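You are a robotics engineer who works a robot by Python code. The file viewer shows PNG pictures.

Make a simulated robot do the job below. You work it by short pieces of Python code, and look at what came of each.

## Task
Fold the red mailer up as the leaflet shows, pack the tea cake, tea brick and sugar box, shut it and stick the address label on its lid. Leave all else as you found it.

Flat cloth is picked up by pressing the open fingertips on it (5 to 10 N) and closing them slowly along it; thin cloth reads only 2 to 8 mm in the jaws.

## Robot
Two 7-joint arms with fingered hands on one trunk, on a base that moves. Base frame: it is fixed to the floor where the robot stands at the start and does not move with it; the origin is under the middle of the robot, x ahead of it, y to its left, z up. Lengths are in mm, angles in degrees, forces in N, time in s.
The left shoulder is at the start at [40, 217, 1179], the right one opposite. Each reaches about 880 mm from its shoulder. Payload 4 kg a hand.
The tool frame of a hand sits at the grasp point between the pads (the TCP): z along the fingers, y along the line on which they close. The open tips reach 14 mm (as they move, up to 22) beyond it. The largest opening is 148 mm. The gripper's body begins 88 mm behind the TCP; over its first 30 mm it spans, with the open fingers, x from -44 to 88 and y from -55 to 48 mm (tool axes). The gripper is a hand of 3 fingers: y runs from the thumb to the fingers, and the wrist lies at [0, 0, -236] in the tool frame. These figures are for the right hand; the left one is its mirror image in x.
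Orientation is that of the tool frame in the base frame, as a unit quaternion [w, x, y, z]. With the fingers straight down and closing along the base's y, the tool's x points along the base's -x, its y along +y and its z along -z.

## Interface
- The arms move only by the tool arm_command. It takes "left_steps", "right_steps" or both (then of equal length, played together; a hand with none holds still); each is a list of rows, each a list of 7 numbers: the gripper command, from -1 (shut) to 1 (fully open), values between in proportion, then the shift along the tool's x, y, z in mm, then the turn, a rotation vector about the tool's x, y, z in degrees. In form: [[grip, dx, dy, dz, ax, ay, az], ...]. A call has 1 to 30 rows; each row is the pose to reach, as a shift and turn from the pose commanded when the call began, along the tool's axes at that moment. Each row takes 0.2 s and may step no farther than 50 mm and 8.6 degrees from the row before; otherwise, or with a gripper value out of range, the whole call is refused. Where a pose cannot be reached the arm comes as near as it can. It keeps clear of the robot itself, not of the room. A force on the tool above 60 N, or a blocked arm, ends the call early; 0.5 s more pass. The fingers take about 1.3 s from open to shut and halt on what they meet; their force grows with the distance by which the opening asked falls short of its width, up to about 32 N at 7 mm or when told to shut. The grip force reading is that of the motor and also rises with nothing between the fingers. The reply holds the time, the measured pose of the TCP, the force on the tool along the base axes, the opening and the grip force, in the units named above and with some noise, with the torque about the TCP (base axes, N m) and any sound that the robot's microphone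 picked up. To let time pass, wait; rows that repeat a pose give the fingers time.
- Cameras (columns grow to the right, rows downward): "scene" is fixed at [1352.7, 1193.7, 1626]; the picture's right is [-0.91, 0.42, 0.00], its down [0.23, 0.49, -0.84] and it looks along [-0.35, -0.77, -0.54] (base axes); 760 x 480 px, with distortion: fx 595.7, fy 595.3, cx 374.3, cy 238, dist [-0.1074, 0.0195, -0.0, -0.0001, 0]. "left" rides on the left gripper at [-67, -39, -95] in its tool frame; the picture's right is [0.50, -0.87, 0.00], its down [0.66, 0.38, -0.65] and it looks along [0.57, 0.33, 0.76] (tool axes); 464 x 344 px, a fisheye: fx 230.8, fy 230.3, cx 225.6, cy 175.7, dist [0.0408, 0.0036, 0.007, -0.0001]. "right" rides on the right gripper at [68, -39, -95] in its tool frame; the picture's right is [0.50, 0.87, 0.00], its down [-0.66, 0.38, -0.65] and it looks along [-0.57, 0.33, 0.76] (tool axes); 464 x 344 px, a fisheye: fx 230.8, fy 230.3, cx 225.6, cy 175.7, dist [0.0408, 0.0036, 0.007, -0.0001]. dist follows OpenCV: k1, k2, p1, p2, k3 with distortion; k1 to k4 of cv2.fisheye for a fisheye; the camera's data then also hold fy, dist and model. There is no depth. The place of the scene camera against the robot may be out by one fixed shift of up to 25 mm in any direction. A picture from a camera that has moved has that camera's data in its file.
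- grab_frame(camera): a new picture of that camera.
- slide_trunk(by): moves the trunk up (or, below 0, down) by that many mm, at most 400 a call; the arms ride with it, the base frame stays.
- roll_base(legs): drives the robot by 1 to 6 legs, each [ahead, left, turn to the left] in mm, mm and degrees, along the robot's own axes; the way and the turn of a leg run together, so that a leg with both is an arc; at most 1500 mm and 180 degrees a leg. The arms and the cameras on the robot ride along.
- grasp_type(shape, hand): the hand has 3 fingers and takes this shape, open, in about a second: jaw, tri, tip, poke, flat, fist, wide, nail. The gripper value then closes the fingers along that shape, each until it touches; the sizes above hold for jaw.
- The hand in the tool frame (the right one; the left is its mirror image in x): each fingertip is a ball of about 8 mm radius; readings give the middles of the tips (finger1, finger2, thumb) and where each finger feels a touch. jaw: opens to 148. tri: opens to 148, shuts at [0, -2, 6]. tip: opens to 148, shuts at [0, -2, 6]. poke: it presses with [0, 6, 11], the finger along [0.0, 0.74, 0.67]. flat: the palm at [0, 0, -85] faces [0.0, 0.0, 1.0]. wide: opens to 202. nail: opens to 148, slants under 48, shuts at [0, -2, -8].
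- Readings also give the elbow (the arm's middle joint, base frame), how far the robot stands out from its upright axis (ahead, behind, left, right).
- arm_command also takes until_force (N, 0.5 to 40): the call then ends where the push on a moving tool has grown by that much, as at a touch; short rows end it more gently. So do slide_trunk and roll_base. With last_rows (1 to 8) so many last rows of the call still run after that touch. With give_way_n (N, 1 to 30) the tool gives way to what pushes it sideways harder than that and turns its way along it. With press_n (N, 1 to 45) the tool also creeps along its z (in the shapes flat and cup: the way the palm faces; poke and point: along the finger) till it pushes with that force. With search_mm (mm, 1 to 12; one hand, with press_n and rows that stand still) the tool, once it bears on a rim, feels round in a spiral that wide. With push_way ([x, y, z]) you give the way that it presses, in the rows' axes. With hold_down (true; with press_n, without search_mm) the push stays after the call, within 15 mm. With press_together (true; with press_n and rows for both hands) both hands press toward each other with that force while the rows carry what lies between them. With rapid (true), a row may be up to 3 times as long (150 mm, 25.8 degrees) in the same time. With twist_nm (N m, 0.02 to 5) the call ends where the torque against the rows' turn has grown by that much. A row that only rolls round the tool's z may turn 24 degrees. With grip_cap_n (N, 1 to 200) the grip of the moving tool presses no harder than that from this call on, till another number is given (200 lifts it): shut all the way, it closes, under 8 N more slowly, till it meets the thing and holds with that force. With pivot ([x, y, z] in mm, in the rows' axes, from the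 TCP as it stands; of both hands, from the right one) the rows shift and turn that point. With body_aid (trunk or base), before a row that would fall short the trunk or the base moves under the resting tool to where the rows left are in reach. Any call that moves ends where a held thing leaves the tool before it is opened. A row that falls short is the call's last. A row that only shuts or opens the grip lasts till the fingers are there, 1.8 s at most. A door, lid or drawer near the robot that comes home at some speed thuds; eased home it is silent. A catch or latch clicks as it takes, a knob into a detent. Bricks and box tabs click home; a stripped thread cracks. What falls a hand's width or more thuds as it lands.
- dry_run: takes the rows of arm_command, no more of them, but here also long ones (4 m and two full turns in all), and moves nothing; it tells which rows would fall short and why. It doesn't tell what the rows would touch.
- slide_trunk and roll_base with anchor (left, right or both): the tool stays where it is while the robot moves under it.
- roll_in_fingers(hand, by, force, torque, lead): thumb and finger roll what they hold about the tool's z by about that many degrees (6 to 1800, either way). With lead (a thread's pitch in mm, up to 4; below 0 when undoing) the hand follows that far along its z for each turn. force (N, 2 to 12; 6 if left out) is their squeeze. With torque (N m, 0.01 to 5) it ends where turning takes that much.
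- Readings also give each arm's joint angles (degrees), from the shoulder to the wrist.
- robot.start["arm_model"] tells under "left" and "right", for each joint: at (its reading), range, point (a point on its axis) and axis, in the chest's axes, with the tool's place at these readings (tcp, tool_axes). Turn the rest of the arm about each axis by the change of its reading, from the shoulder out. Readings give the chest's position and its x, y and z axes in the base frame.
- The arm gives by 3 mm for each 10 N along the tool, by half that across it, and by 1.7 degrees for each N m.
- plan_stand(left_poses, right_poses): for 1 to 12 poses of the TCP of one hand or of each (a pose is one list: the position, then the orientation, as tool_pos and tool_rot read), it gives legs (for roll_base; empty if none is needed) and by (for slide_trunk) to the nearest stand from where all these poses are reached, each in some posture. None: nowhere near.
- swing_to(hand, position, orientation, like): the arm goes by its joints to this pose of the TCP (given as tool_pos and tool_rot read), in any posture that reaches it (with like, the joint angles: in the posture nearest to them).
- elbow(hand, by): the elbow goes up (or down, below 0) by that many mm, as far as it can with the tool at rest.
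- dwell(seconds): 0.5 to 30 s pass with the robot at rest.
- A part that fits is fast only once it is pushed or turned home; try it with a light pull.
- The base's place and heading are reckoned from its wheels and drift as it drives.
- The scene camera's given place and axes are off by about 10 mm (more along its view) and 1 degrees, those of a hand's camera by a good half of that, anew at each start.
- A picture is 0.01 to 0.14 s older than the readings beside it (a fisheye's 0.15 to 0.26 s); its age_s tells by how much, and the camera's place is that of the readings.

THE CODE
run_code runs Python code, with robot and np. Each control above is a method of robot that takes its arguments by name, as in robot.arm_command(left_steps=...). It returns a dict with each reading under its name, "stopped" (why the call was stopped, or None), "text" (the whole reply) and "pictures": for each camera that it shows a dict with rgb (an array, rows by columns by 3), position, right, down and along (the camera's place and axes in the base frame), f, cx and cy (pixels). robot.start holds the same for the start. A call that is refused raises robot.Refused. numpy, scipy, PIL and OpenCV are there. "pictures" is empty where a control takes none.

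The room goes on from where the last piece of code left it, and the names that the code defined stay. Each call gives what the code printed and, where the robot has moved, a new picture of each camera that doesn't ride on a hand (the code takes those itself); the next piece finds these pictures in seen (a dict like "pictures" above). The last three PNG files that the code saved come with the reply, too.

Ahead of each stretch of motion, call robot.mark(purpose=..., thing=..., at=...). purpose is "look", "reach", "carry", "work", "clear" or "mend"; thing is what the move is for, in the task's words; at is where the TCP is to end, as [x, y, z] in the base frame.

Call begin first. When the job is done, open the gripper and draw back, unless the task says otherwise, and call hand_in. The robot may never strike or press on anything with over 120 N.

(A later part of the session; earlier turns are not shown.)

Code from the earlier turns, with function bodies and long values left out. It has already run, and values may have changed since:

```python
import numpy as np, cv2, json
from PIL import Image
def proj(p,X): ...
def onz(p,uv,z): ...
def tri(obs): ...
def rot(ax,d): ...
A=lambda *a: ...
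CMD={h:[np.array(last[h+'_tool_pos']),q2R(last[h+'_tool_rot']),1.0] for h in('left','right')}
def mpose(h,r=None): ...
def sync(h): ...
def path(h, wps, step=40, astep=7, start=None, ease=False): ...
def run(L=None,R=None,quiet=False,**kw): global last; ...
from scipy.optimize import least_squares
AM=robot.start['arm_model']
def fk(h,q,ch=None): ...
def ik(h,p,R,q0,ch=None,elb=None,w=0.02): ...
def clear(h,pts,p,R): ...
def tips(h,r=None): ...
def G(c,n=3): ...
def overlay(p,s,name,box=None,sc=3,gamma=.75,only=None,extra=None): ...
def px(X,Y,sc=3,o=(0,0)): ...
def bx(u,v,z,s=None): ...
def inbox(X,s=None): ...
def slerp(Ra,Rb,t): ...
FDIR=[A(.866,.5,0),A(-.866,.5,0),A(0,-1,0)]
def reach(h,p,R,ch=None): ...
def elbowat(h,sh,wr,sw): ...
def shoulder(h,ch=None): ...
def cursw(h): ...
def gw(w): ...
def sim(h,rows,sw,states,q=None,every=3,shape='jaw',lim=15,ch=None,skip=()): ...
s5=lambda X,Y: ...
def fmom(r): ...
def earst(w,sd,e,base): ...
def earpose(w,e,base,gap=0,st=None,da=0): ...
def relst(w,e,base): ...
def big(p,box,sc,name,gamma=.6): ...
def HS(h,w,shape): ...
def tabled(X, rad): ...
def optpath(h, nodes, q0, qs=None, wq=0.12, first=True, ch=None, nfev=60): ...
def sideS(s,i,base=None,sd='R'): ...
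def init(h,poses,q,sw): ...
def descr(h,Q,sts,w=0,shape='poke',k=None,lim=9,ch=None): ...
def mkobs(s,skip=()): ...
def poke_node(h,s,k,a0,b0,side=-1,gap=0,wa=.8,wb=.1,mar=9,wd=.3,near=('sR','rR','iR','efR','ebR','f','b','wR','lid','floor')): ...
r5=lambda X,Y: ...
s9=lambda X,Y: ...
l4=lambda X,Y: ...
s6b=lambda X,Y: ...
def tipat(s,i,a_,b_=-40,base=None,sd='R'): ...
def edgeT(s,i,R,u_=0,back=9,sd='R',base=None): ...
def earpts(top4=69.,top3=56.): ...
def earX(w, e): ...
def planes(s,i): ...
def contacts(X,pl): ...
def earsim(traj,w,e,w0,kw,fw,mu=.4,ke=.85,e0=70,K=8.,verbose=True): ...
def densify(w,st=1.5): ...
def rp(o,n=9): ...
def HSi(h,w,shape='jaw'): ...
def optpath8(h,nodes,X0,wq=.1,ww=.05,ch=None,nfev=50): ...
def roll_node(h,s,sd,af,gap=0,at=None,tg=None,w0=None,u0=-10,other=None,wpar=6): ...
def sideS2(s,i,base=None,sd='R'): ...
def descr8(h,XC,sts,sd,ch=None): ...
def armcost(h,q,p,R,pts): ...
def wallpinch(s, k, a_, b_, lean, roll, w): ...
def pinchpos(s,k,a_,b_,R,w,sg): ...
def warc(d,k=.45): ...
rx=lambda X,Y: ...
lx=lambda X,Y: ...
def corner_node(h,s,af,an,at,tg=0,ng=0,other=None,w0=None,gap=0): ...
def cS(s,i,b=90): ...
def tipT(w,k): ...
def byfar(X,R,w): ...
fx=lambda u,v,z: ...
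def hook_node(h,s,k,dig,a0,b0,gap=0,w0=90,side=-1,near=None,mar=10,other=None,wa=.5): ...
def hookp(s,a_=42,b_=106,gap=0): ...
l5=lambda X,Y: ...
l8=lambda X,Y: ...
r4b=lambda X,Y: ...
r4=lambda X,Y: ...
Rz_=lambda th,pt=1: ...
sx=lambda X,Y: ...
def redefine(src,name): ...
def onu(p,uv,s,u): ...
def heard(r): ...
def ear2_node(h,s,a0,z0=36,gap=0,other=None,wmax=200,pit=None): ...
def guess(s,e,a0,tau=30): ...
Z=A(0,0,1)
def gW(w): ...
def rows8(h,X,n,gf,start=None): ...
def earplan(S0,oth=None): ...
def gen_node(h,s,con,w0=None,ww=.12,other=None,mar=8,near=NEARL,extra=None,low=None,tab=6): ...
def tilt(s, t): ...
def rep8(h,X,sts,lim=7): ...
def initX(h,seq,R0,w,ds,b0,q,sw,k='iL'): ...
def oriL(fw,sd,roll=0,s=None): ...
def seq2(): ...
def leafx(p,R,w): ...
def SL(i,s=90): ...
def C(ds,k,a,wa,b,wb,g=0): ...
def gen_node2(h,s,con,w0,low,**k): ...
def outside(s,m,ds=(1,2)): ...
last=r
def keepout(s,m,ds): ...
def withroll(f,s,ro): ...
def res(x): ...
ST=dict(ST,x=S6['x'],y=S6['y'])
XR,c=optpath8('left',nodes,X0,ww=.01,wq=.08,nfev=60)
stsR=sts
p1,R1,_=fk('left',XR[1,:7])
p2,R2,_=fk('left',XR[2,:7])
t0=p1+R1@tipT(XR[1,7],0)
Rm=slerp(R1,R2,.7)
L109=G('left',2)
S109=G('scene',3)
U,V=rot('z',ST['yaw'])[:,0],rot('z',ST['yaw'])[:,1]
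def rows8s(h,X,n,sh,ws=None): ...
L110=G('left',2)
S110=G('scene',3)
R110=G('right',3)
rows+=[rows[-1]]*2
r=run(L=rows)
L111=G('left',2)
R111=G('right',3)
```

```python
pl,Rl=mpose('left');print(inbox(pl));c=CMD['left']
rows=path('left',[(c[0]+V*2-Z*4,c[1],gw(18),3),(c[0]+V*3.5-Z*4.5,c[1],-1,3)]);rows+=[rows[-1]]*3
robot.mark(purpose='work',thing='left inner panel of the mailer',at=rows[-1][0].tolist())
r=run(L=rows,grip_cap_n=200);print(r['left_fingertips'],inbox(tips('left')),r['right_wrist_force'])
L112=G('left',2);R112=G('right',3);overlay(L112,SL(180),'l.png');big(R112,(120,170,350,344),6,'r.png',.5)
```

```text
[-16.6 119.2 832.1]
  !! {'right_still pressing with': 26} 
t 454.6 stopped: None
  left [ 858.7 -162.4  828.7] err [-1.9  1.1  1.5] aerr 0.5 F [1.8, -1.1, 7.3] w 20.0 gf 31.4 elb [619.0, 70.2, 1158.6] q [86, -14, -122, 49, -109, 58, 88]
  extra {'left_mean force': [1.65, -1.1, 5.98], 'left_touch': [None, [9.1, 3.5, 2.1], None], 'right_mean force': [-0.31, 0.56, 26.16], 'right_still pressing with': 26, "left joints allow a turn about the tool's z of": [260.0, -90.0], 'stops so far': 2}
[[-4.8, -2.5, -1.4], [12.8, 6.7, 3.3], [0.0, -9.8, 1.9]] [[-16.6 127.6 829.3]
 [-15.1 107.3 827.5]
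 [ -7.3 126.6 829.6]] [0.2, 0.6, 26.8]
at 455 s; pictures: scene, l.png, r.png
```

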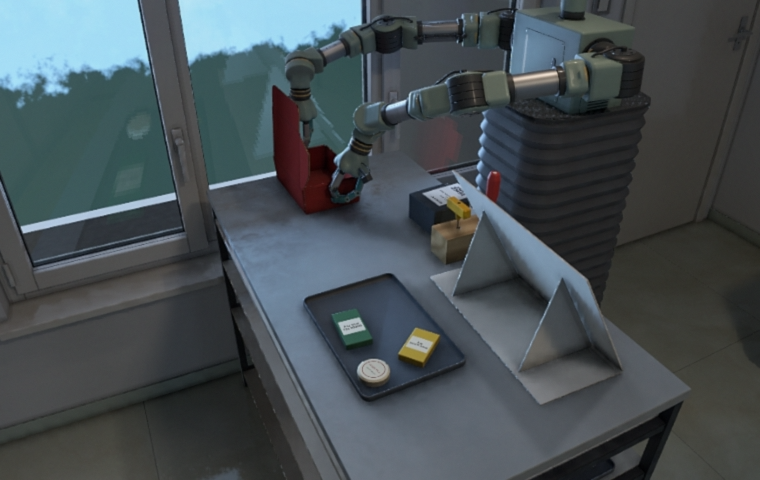

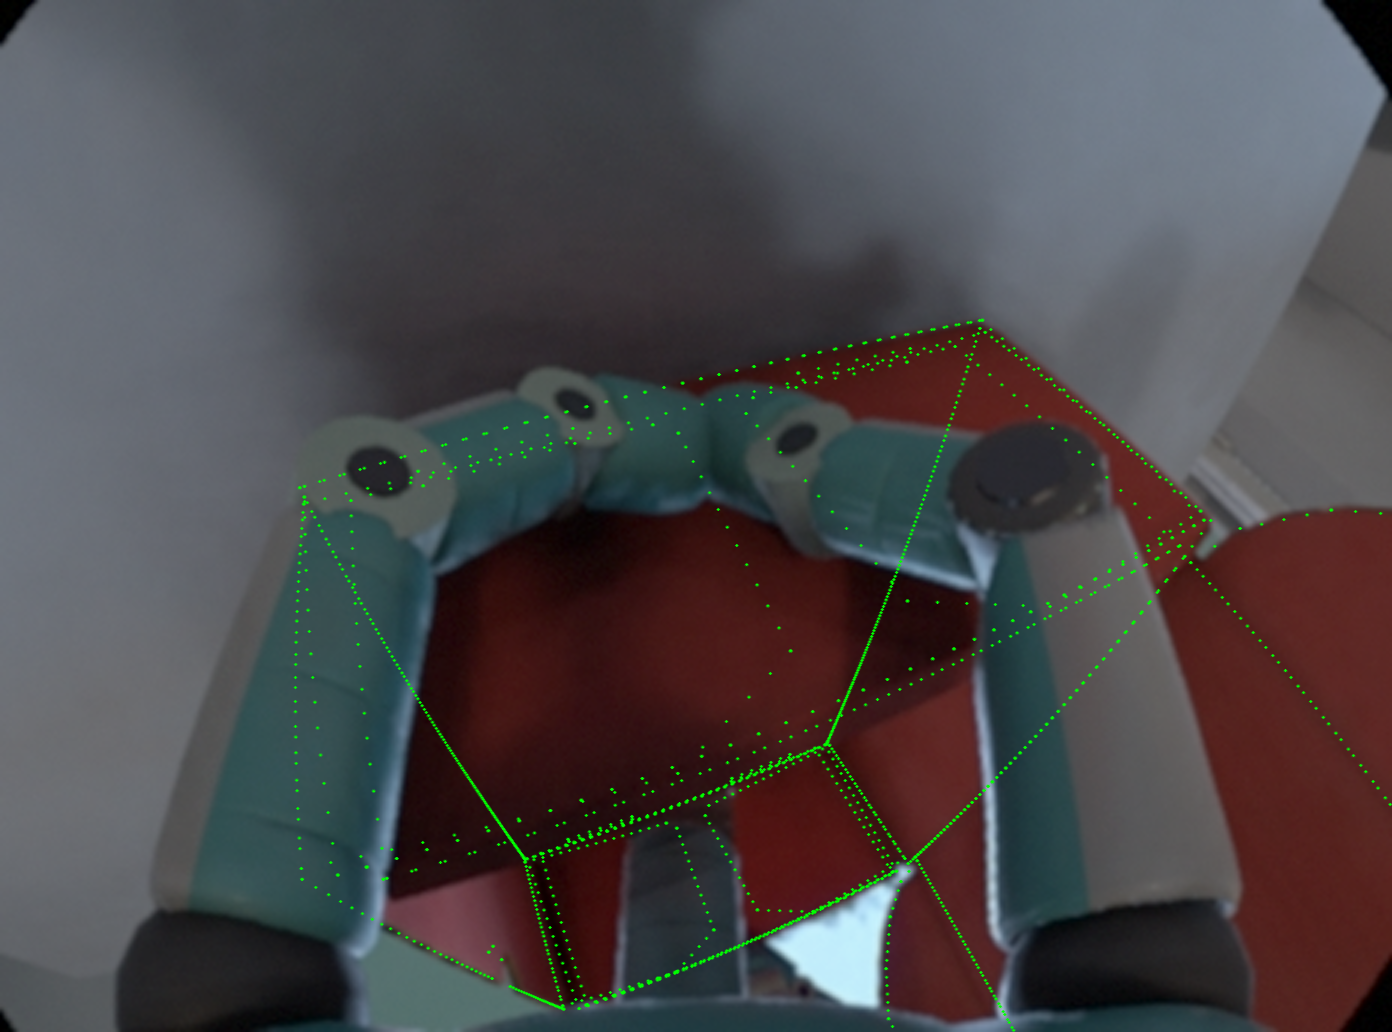

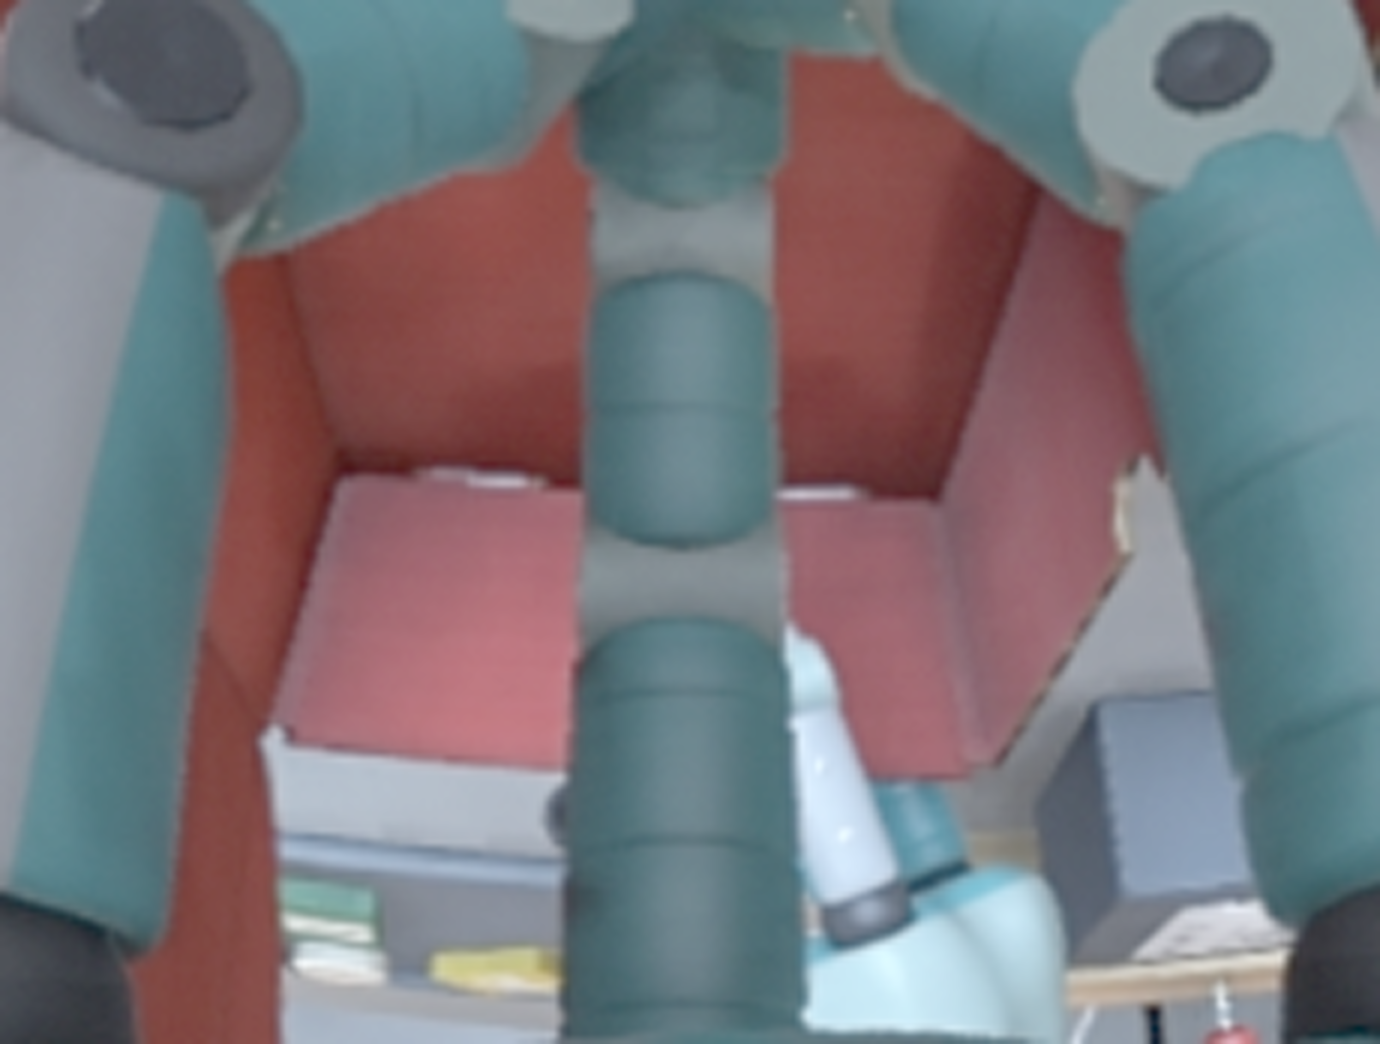

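```python
sync('left');pl,Rl=mpose('left');tb=inbox(tips('left'));vm=((tb[0,1]+tb[2,1])/2+tb[1,1])/2;print(vm)
Rt=oriL(17,8);pairT=(FDIR[1]+FDIR[2])/2*6.3+A(0,0,6)
top=bx(-6,vm-1.5,895)-Rt@pairT
p1=pl+V*3.5+Z*1;rows=[(pl+V*1,Rl,gw(30)),(p1,Rl,gw(44))]
up=bx(-14,inbox(p1)[1],905)
rows+=path('left',[(up,Rt,gw(44),3)],start=rows[-1]);n1=len(rows)
rows+=path('left',[(top+Z*4,Rt,gw(10),2),(top,Rt,gw(.5),2)],start=rows[-1]);rows+=[rows[-1]]
sim('left',rows,cursw('left'),SL(180),every=1,lim=8)
robot.mark(purpose='reach',thing='top of the left side wall',at=top.tolist())
r=run(L=rows);print(inbox(tips('left')),r['right_wrist_force'])
L113=G('left',3);R113=G('right',3);overlay(L113,SL(180),'l.png');big(R113,(120,170,350,344),6,'r.png',.5)
```

```text
117.18404262025435
0 [ 859. -161.  829.] 616 [85, -15, -122, 46, -107, 57, 85] 0.0 el [ 613.   67. 1156.] {'sd': 110, 'T': 160, 'leaf': 146, 'disp': 101} {'floor': (8, 'tip1'), 'efL': (3, 'tip1'), 'ebL': (4, 'tip2'), 'sL': (0, 'tip2'), 'iL': (7, 'tip0')}
1 [ 859. -159.  830.] 614 [85, -14, -122, 47, -107, 57, 86] 0.0 el [ 614.   70. 1158.] {'sd': 111, 'T': 161, 'leaf': 144, 'disp': 100} {'sL': (6, 'tip2')}
2 [ 859. -159.  855.] 613 [88, -14, -121, 48, -104, 60, 83] 0.0 el [ 617.   74. 1174.] {'sd': 125, 'T': 175, 'leaf': 147, 'disp': 112} {'sL': (6, 'tip1')}
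3 [ 860. -159.  880.] 613 [90, -13, -119, 47, -101, 63, 80] 0.0 el [ 619.   76. 1190.] {'sd': 138, 'T': 190, 'leaf': 153, 'disp': 126} {'sL': (6, 'tip1')}
4 [ 861. -159.  905.] 615 [93, -13, -118, 47, -98, 66, 77] 0.0 el [ 619.   76. 1205.] {'sd': 152, 'T': 204, 'leaf': 160, 'disp': 143} {}
5 [ 864. -165.  905.] 621 [92, -15, -118, 43, -97, 67, 75] 0.0 el [ 615.   66. 1201.] {'sd': 151, 'T': 202, 'leaf': 166, 'disp': 147} {'sL': (7, 'tip1'), 'rL': (6, 'tip1')}
6 [ 867. -171.  905.] 627 [91, -17, -118, 39, -96, 68, 72] 0.0 el [ 611.   55. 1196.] {'sd': 151, 'T': 201, 'leaf': 173, 'disp': 151} {'rL': (8, 'tip1')}
7 [ 867. -171.  903.] 627 [91, -17, -119, 39, -96, 67, 72] 0.0 el [ 611.   55. 1194.] {'sd': 150, 'T': 200, 'leaf': 173, 'disp': 150} {'rL': (7, 'tip1'), 'iL': (8, 'tip1')}
8 [ 867. -171.  901.] 627 [91, -17, -119, 38, -95, 67, 72] 0.0 el [ 611.   54. 1193.] {'sd': 149, 'T': 199, 'leaf': 173, 'disp': 149} {'rL': (5, 'tip1'), 'iL': (7, 'tip1')}
9 [ 867. -171.  901.] 627 [91, -17, -119, 38, -95, 67, 72] 0.0 el [ 611.   54. 1193.] {'sd': 149, 'T': 199, 'leaf': 173, 'disp': 149} {'rL': (5, 'tip1'), 'iL': (7, 'tip1')}
  !! {'right_still pressing with': 26} 
t 457.9 stopped: None
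  left [ 865.8 -167.8  899. ] err [-1.6  2.9 -2.1] aerr 0.3 F [0.6, 0.0, 0.1] w 0.0 gf 32.4 elb [618.7, 66.2, 1197.1] q [91, -14, -117, 44, -100, 67, 76]
  extra {'right_still pressing with': 26, "left joints allow a turn about the tool's z of": [240.0, -100.0], 'stops so far': 2}
[[-13.3 117.2 891.1]
 [ -8.1 109.3 894.4]
 [ -4.1 117.9 894.4]] [-0.4, 0.6, 27.3]
at 458 s; pictures: scene, l.png, r.png
```

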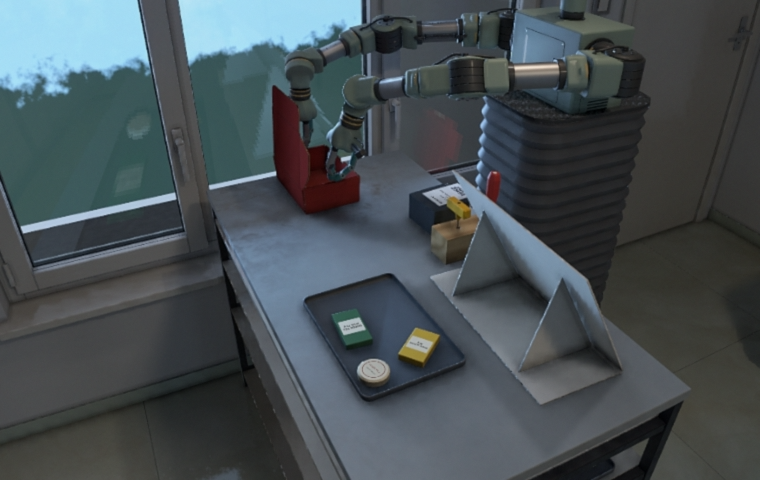

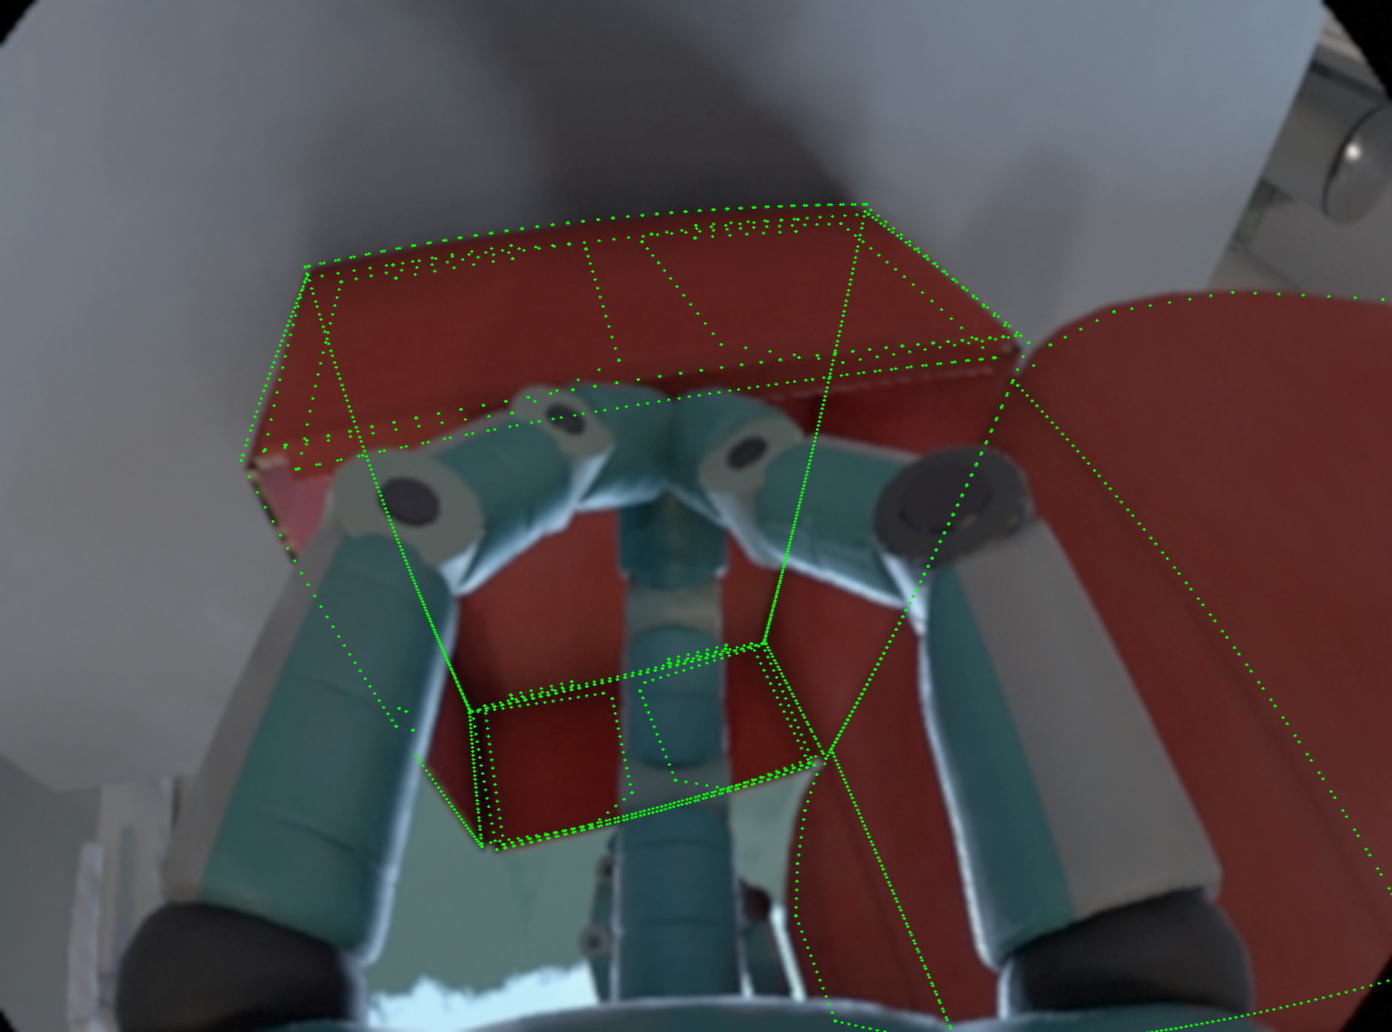

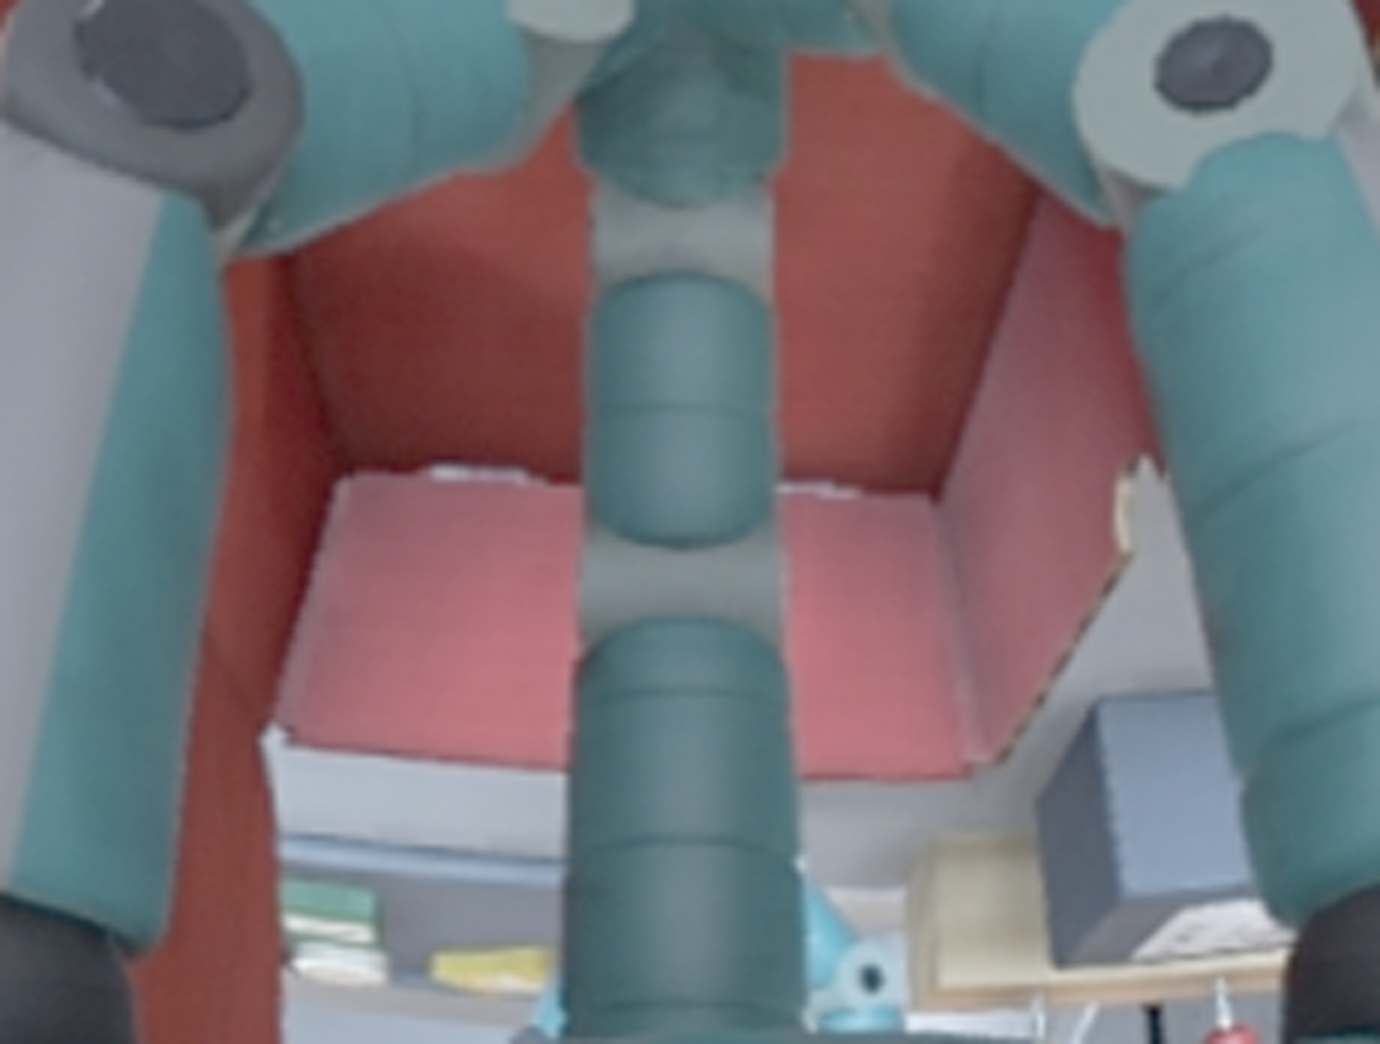

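```python
print([inbox(onz(L113,px(900,y),z)[0]).round(1) for y,z in((352,879),(381,880.5))])
sync('left');pl,Rl=mpose('left');rows=[(pl-V*1.2-Z*2,Rl,CMD['left'][2])]*4
robot.mark(purpose='work',thing='top of the left side wall (tabs into slots)',at=(pl-Z*6).tolist())
r=run(L=rows,press_n=20,push_way=(Rl.T@A(0,0,-1)).tolist());print(inbox(tips('left')))
R114=G('right',4);big(R114,(120,170,350,344),6,'r.png',.5)
```

```text
[array([ 45.7, 122.7, 879. ]), array([ 46.8, 116. , 880.5])]
  !! {'right_still pressing with': 26, 'heard': 'click, click'} CLICK
t 459.3 stopped: None
  left [ 865.7 -169.6  892.2] err [-0.1 -0.6 -4.8] aerr 0.4 F [-4.0, 0.7, 17.6] w 0.0 gf 31.9 elb [620.2, 65.6, 1187.1] q [90, -15, -117, 42, -100, 66, 75]
  extra {'left_mean force': [-3.39, 1.15, 13.91], 'right_mean force': [2.13, 0.06, 24.42], 'right_still pressing with': 26, "left joints allow a turn about the tool's z of": [240.0, -100.0], 'heard': 'click, click', 'stops so far': 2}
[[-13.1 115.5 885.7]
 [ -8.3 107.5 887.6]
 [ -4.2 116.1 887.7]]
at 459 s; pictures: scene, r.png
```

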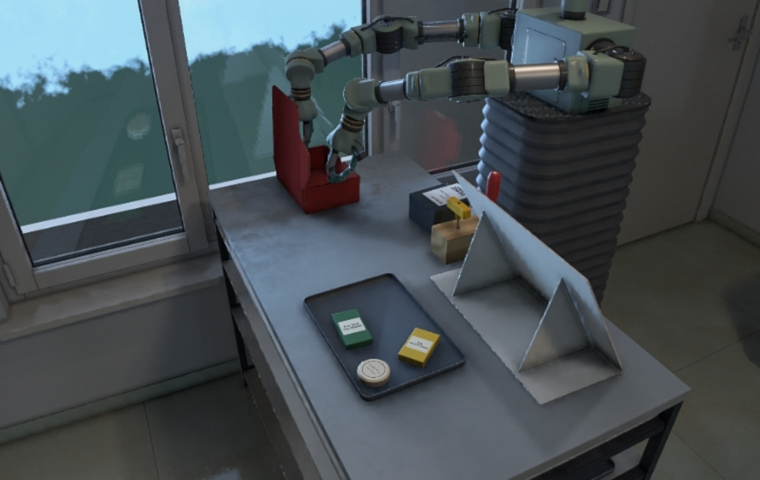

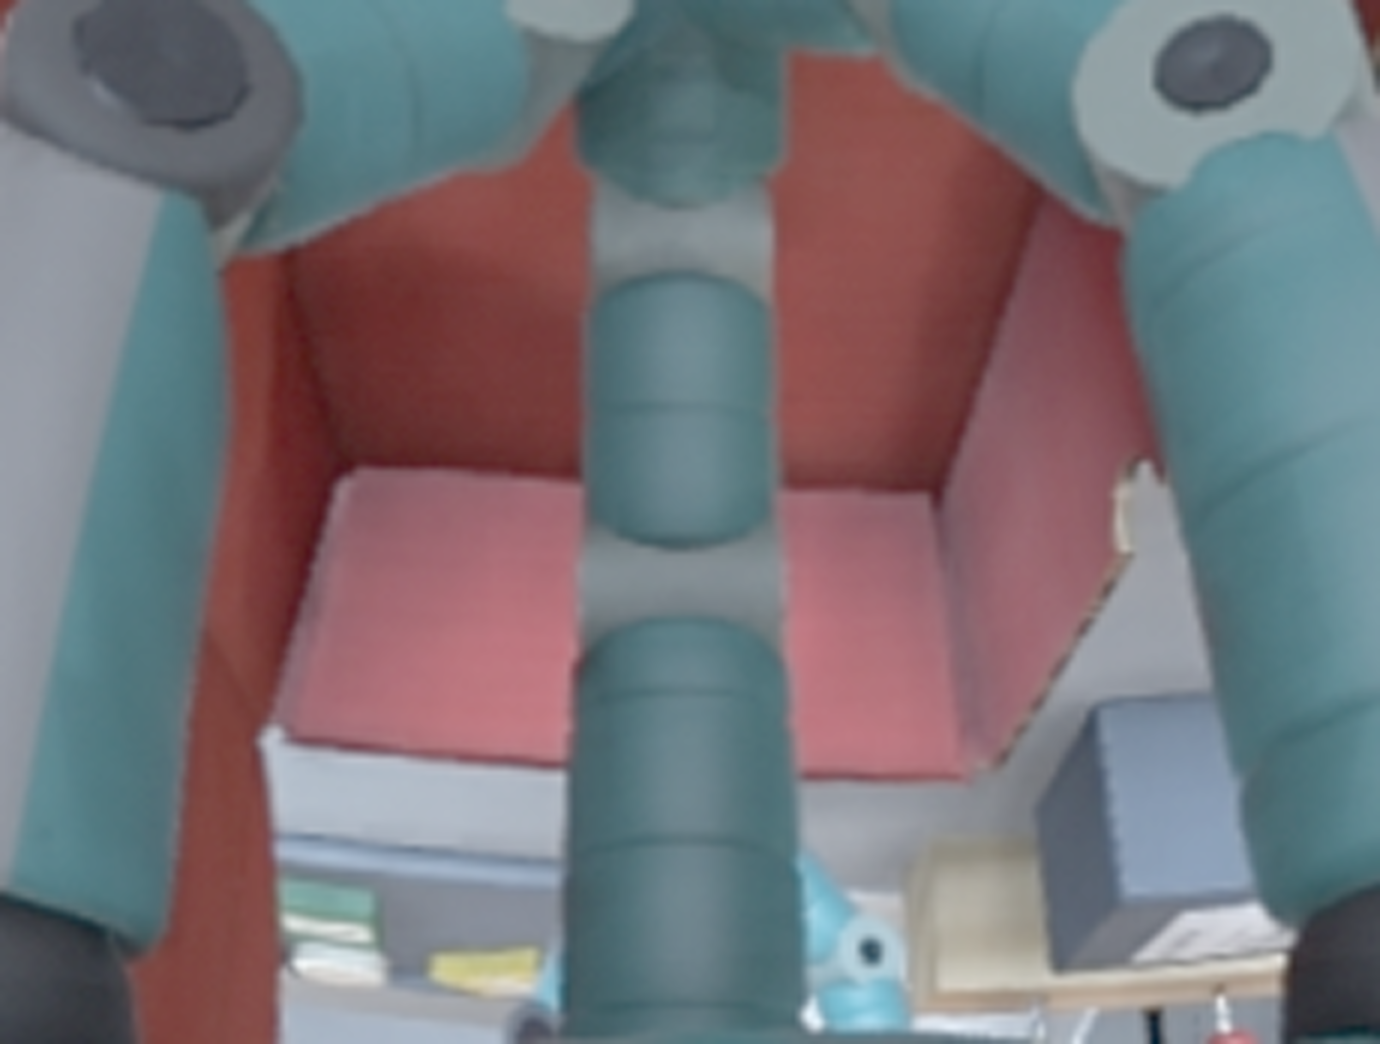

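```python
S114=G('scene',12);big(S114,(295,265,475,410),7,'s.png',.8)
print(robot.start['pictures'].keys())
ims=[cv2.resize((255*(robot.start['pictures'][c]['rgb']/255.)**.6).astype(np.uint8),None,fx=1.6,fy=1.6,interpolation=cv2.INTER_CUBIC) for c in('left','right') if c in robot.start['pictures']]
if ims: Image.fromarray(np.hstack(ims)).save('m.png')
big(R114,(160,305,230,344),18,'r.png',.8)
p,R,pts=fk('left',last['left_joint angles']);print(pts.round(),np.linalg.norm(pts[3]-pts[1]),np.linalg.norm(pts[5]-pts[3]),AM['left']['range'])
```

```text
dict_keys(['scene', 'right', 'left'])
[[ 268.  119. 1202.]
 [ 269.  189. 1202.]
 [ 374.  159. 1202.]
 [ 612.   62. 1190.]
 [ 686.    6. 1174.]
 [ 789. -141. 1117.]
 [ 806. -148. 1065.]] 366.4809722852366 279.32680082803375 [[-66.0, 170.0], [-23.0, 147.0], [-147.0, 147.0], [2.0, 144.0], [-164.0, 164.0], [-164.0, 164.0], [-172.0, 172.0]]
at 459 s; pictures: s.png, m.png, r.png
```

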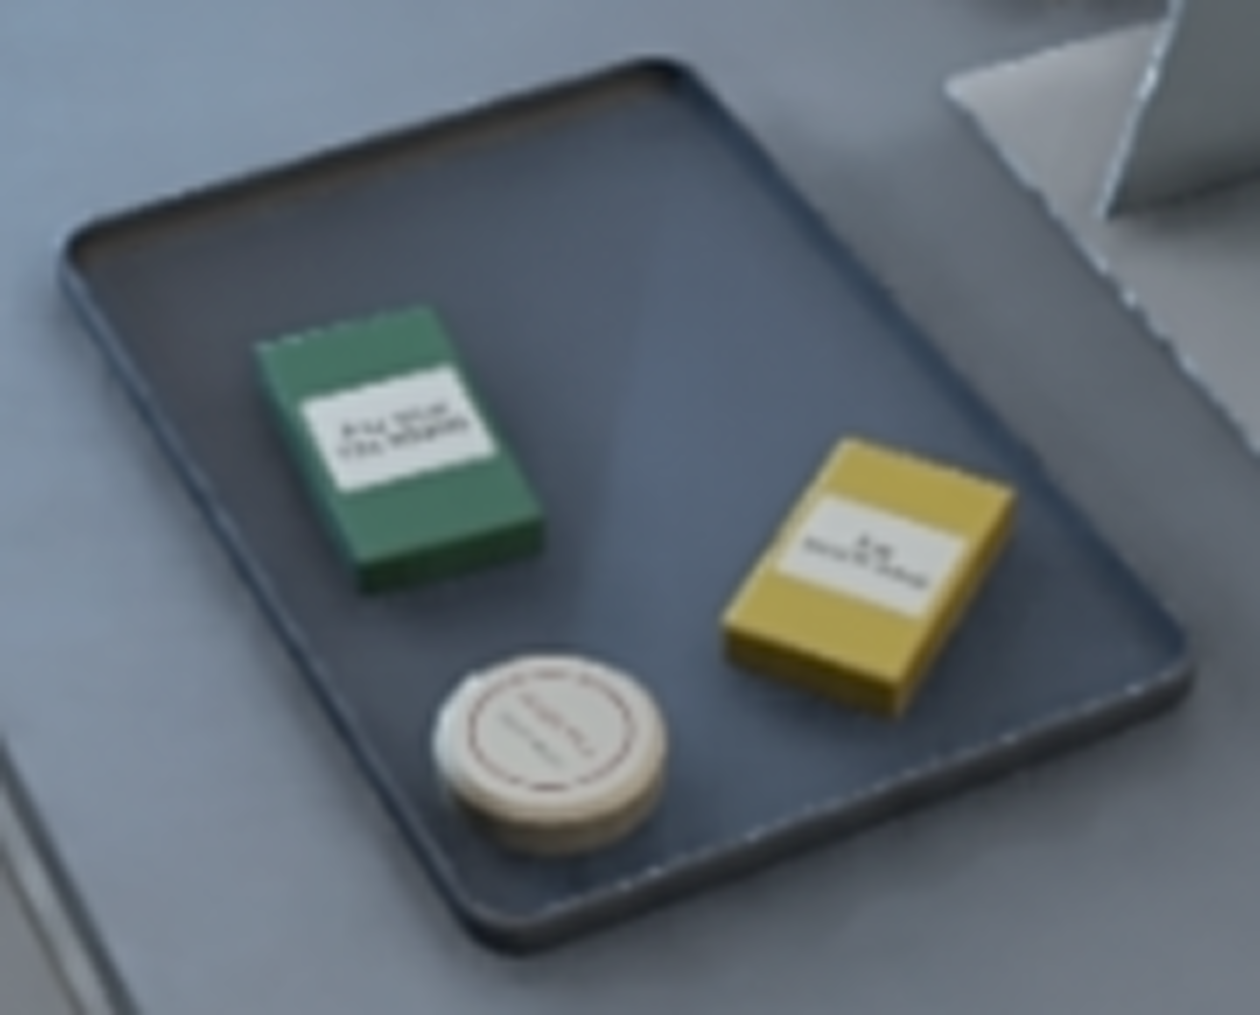

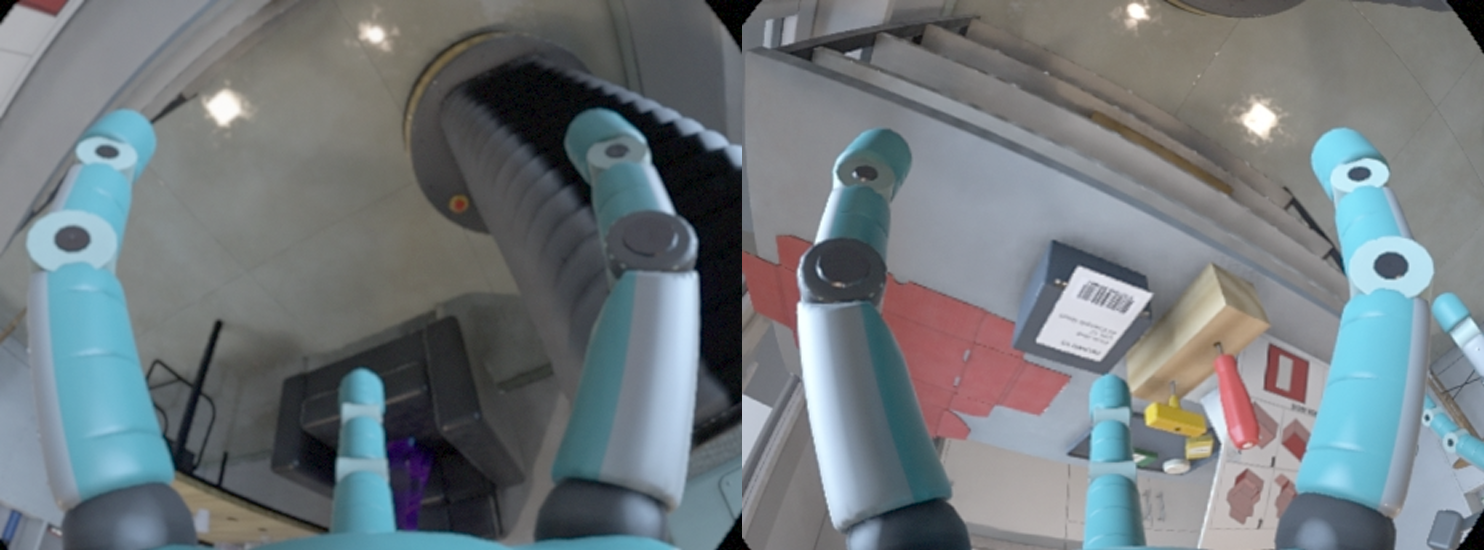

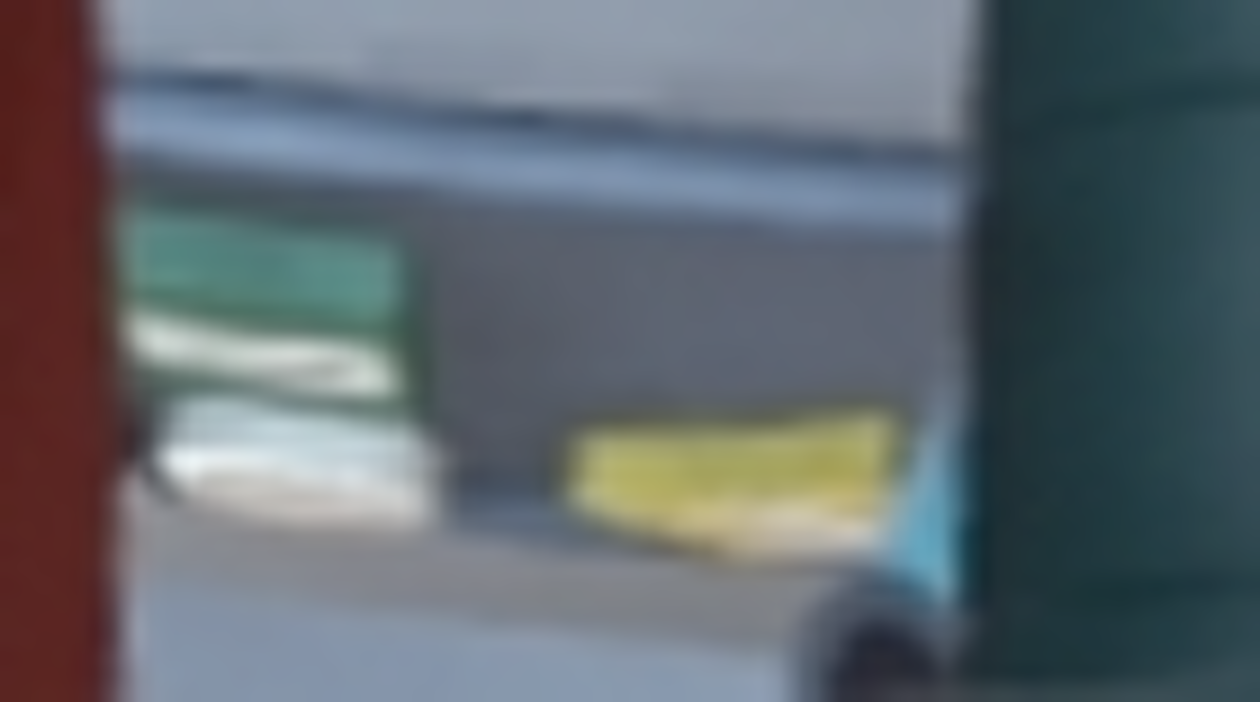

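```python
tx=lambda X,Y:px(X,Y,7,(295,265))
def fitbox(p,top,bot,z0=803.):
    def corners(x):
        Rz=rot('z',x[2]);return [A(x[0],x[1],0)+Rz@A(a*x[3]/2,b*x[4]/2,0) for a,b in((-1,-1),(-1,1),(1,1),(1,-1))]
    c0=np.mean([onz(p,uv,825)[0] for uv in top],0);best=None
    for y0 in range(0,360,45):
        f=lambda x:np.concatenate([proj(p,corners(x)[i]+A(0,0,z0+x[5]))[0]-uv for i,uv in enumerate(top)]+[proj(p,corners(x)[i]+A(0,0,z0))[0]-uv for i,uv in bot])
        o=least_squares(f,[c0[0],c0[1],y0,90,55,22]);
        if best is None or o.cost<best.cost-1e-6: best=o
    return best.x.round(1),best.fun.round(1)
print(fitbox(S114,[tx(252,343),tx(430,303),tx(545,514),tx(358,560)],[(2,tx(543,553)),(3,tx(360,596))]))
print(fitbox(S114,[tx(843,436),tx(1018,488),tx(896,684),tx(723,624)],[(2,tx(896,716)),(3,tx(727,660))]))
for z in(821,825,829): print(z,[onz(S114,tx(*uv),z)[0].round() for uv in((551,732),(434,745),(668,742),(550,655),(550,822))])
print('cake foot',onz(S114,tx(550,853),803))
print('tray',[onz(S114,tx(*uv),815)[0].round() for uv in((58,245),(675,52),(1195,660),(505,930))],onz(S114,tx(520,955),800))
print('leaf',onz(S114,tx(945,88),802))
for nm,a,b in(('brick near-left top',tx(430,303),px(405,335,18,(160,305))),('sugar',tx(843,436),px(890,490,18,(160,305)))): 
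    print(nm,tri([S114,R114],[a,b]) if True else 0)
```

```text
(array([1021.1,  324.4,  446. ,   99.7,   55.1,   14.2]), array([ 0.3,  0.1, -0.1, -0.2, -0.2, -0. , -0. ,  0.1,  0.1, -0.3, -0.1,  0.3]))
(array([920.2, 428.5,  39.5,  86.3,  51.7,  12.9]), array([ 0.5, -0. , -0.6,  0. ,  0.4, -0.1,  0.1,  0.1,  0.1,  0.2, -0.6, -0.2]))
821 [array([1032.,  458.,  821.]), array([1062.,  450.,  821.]), array([1005.,  474.,  821.]), array([1020.,  432.,  821.]), array([1045.,  487.,  821.])]
825 [array([1033.,  462.,  825.]), array([1063.,  453.,  825.]), array([1007.,  478.,  825.]), array([1022.,  435.,  825.]), array([1047.,  491.,  825.])]
829 [array([1035.,  465.,  829.]), array([1065.,  457.,  829.]), array([1009.,  481.,  829.]), array([1023.,  439.,  829.]), array([1048.,  494.,  829.])]
cake foot [[1042.8  481.8  803. ]]
tray [array([1083.,  202.,  815.]), array([867., 190., 815.]), array([859., 501., 815.]), array([1068.,  511.,  815.])] [[1063.  508.  800.]]
leaf [[787.1 229.1 802. ]]
Traceback (most recent call last):
  File "code266", line 18, in <module>
    print(nm,tri([S114,R114],[a,b]) if True else 0)
             ~~~^^^^^^^^^^^^^^^^^^^
TypeError: tri() takes 1 positional argument but 2 were given
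at 459 s; pictures: none, as the robot has not moved
```

```python
GO=dict(brick=dict(c=A(1021,324.4),yaw=86,L=99.7,W=55.1,H=14.2),sugar=dict(c=A(920.2,428.5),yaw=39.5,L=86.3,W=51.7,H=12.9),cake=dict(c=A(1031,456),yaw=-6,L=61,W=61,H=16))
def vert(az1,fw=0,sd=0):
    # left hand, finger1 (tip1) at azimuth az1
    return rot('x',-sd)@rot('y',-fw)@rot('z',az1-150)@oriL(0,0,0,dict(yaw=0))
SP=dict(ST,x=860,y=-60,yaw=2,sL=90,iL=180,efL=90,ebL=90)
poses={'cake':(A(1031,456,818),vert(174)),'brick':(A(1020,304,818),vert(266)),'sugar':(A(909,420,818),vert(219.5)),
'pc':(bx(-12,66,818,SP),vert(152)),'pb':(bx(-8,-50,818,SP),vert(182)),'ps':(bx(5,6,818,SP),vert(182))}
for hd,yb,zc in((-65,274,1230),(-55,250,1230),(-75,300,1230),(-65,274,1270)):
    ch=(A(238,yb,zc)+rot('z',hd)@A(6,0,0),rot('z',hd));print(hd,yb,zc,shoulder('left',ch).round(),shoulder('right',ch).round())
    for k,(p,R) in poses.items():
        out=[]
        for sw in(10,35):
            q,err,pts=ik('left',p,R,A(90,60,-110,50,-100,80,90),ch,elb=elbowat('left',shoulder('left',ch),p-236*R[:,2],sw));c=clear('left',pts,p,R)
            out.append((q.round().astype(int).tolist(),round(err),int(pts[3][2]),c['leaf'],c['sd']))
        print('  ',k,reach('left',p,R,ch),out)
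```

```text
-65 274 1230 [ 451.  328. 1231.] [  58.  145. 1231.]
   cake 620 [([54, 88, -111, 43, -61, 63, 42], 0, 1198, 55, 239), ([60, 88, -117, 44, -60, 63, 42], 0, 1199, 56, 239)]
   brick 596 [([52, 82, -86, 56, -94, 71, 161], 0, 1184, 46, 228), ([73, 81, -113, 56, -85, 66, 161], 0, 1197, 59, 230)]
   sugar 500 [([112, 116, -132, 90, -123, 81, 122], 0, 1161, 2, 251), ([81, 107, -121, 90, -103, 59, 130], 0, 1228, 45, 253)]
   pc 539 [([72, 57, -96, 78, -118, 80, 97], 0, 1161, 27, 175), ([90, 53, -128, 78, -98, 63, 102], 0, 1214, 75, 192)]
   pb 621 [([76, 35, -101, 43, -107, 82, 111], 0, 1149, 47, 128), ([82, 33, -119, 43, -90, 74, 112], 0, 1171, 69, 140)]
   ps 590 [([75, 46, -98, 59, -112, 81, 117], 0, 1155, 19, 150), ([85, 44, -123, 59, -91, 68, 120], 0, 1193, 59, 167)]
-55 250 1230 [ 438.  340. 1231.] [  83.   92. 1231.]
   cake 629 [([53, 77, -89, 37, -86, 75, 42], 0, 1165, 19, 242), ([62, 77, -104, 37, -78, 72, 41], 0, 1172, 27, 242)]
   brick 609 [([62, 70, -88, 50, -104, 78, 157], 0, 1161, 20, 227), ([77, 69, -115, 50, -87, 70, 158], 0, 1184, 43, 231)]
   sugar 509 [([115, 99, -144, 87, -113, 71, 125], 0, 1191, 22, 263), ([76, 95, -114, 87, -103, 62, 129], 0, 1220, 40, 264)]
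   pc 556 [([76, 45, -100, 72, -117, 81, 93], 0, 1158, 17, 171), ([89, 41, -126, 72, -95, 64, 97], 0, 1208, 64, 189)]
   pb 638 [([77, 19, -105, 29, -103, 83, 102], 0, 1143, 61, 113), ([79, 19, -115, 29, -92, 80, 102], 0, 1150, 68, 118)]
   ps 607 [([77, 33, -101, 51, -111, 82, 112], 0, 1152, 13, 141), ([84, 31, -122, 51, -90, 71, 114], 0, 1182, 47, 156)]
-75 300 1230 [ 457.  316. 1231.] [  38.  204. 1231.]
   cake 617 [([75, 96, -144, 46, -44, 58, 38], 0, 1213, 73, 233), ([75, 96, -144, 46, -44, 58, 38], 0, 1213, 73, 232)]
   brick 590 [([101, 93, -144, 59, -82, 63, 162], 0, 1207, 70, 226), ([84, 92, -130, 59, -79, 61, 162], 0, 1211, 75, 226)]
   sugar 496 [([106, 127, -125, 91, -124, 81, 120], 0, 1160, 1, 243), ([84, 119, -125, 91, -103, 59, 129], 0, 1230, 45, 244)]
   pc 528 [([66, 69, -91, 82, -118, 79, 99], 0, 1166, 36, 176), ([92, 65, -129, 82, -99, 62, 104], 0, 1217, 81, 192)]
   pb 609 [([74, 48, -97, 50, -109, 81, 116], 0, 1153, 47, 135), ([82, 46, -120, 50, -89, 71, 117], 0, 1181, 76, 150)]
   ps 578 [([71, 58, -94, 64, -113, 80, 120], 0, 1159, 26, 154), ([86, 56, -123, 64, -92, 66, 123], 0, 1199, 68, 171)]
-65 274 1270 [ 451.  328. 1271.] [  58.  145. 1271.]
   cake 632 [([26, 81, -82, 34, -60, 64, 38], 0, 1195, 52, 256), ([33, 81, -94, 34, -54, 63, 37], 0, 1198, 55, 256)]
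   brick 609 [([41, 77, -77, 49, -93, 68, 159], 0, 1193, 54, 246), ([59, 77, -104, 50, -80, 62, 158], 0, 1209, 70, 249)]
   sugar 515 [([121, 116, -143, 86, -124, 77, 121], 0, 1175, 11, 278), ([96, 105, -139, 86, -103, 55, 130], 0, 1240, 50, 282)]
   pc 554 [([67, 55, -94, 73, -118, 76, 96], 0, 1176, 37, 192), ([83, 51, -124, 73, -98, 60, 101], 0, 1224, 82, 211)]
   pb 633 [([72, 30, -101, 33, -103, 78, 107], 0, 1163, 69, 141), ([75, 30, -114, 33, -90, 73, 108], 0, 1174, 81, 149)]
   ps 603 [([70, 43, -97, 53, -111, 77, 116], 0, 1170, 33, 165), ([79, 41, -119, 53, -91, 66, 118], 0, 1201, 68, 182)]
at 459 s; pictures: none, as the robot has not moved
```

```python
import inspect
ps=G('scene');pl=G('left');pr=G('right')
Image.fromarray(ps['rgb']).resize((1520,960),Image.BICUBIC).save('s.png')
big(pl,'l.png') if False else Image.fromarray(pl['rgb']).resize((928,688),Image.BICUBIC).save('l.png')
Image.fromarray(pr['rgb']).resize((928,688),Image.BICUBIC).save('r.png')
```

```text
    Rz=rot('z',s['yaw'])@rot('y',g('pitch'))@rot('x',g('roll'));u,v,z=Rz[:,0],Rz[:,1],Rz[:,2];o=A(s['x'],s['y'],s.get('z',ZC))
    F={};Pn={}
    ear=[(0,2),(70,2),(74,6),(74,58.5),(52,71.5),(0,72)]
    for w,sg,H in(('f',-1,D['hf']),('b',1,D['hb'])):
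        a,n=fold(u*sg,z,g(w));ow=o+u*sg*81
        poly=[(0,-120.5),(H,-120.5)]+([(H,-11.5),(H-8,-8),(H-11,0),(H-8,8),(H,11.5)] if w=='f' else [])+[(H,120.5),(0,120.5)]
        add(w,ow,a,v,n,poly)
        for s2,t in((1,'L'),(-1,'R')):
            ea,en=fold(v*s2,n,g('e'+w+t));add('e'+w+t,ow+v*s2*120.5,ea,a,en,ear)
    ow,a,b,n=F['b'];ol=ow+a*D['hb'];la,ln=fold(a,n,g('lid'))
    add('lid',ol,la,v,ln,[(0,-109),(153,-109),(153,109),(0,109)])
    for s2,t in((1,'L'),(-1,'R')):
        wa,wn=fold(v*s2,ln,g('w'+t));add('w'+t,ol+v*s2*109,wa,la,wn,[(0,2),(15,6),(32,18),(51,40),(66,64),(66,122),(0,150)])
    ta,tn=fold(la,ln,g('t'));add('t',ol+la*153,ta,v,tn,[(0,-107),(54,-107),(64,-103),(68,-92),(68,92),(64,103),(54,107),(0,107)])
    for s2,t in((1,'L'),(-1,'R')):
        a,n=fold(v*s2,z,g('s'+t));o1=o+v*s2*123;add('s'+t,o1,a,u,n,[(0,-80),(75,-80),(75,80),(0,80)])
        a2,n2=fold(a,n,g('i'+t)/2);o2=o1+a*75;add('r'+t,o2,a2,u,n2,[(0,-76),(6,-76),(6,76),(0,76)])
        a3,n3=fold(a2,n2,g('i'+t)/2);add('i'+t,o2+a2*6,a3,u,n3,[(0,-75.5),(74,-72.5),(74,72.5),(0,75.5)])
    return Pn,F

at 459 s; pictures: s.png, l.png, r.png
```

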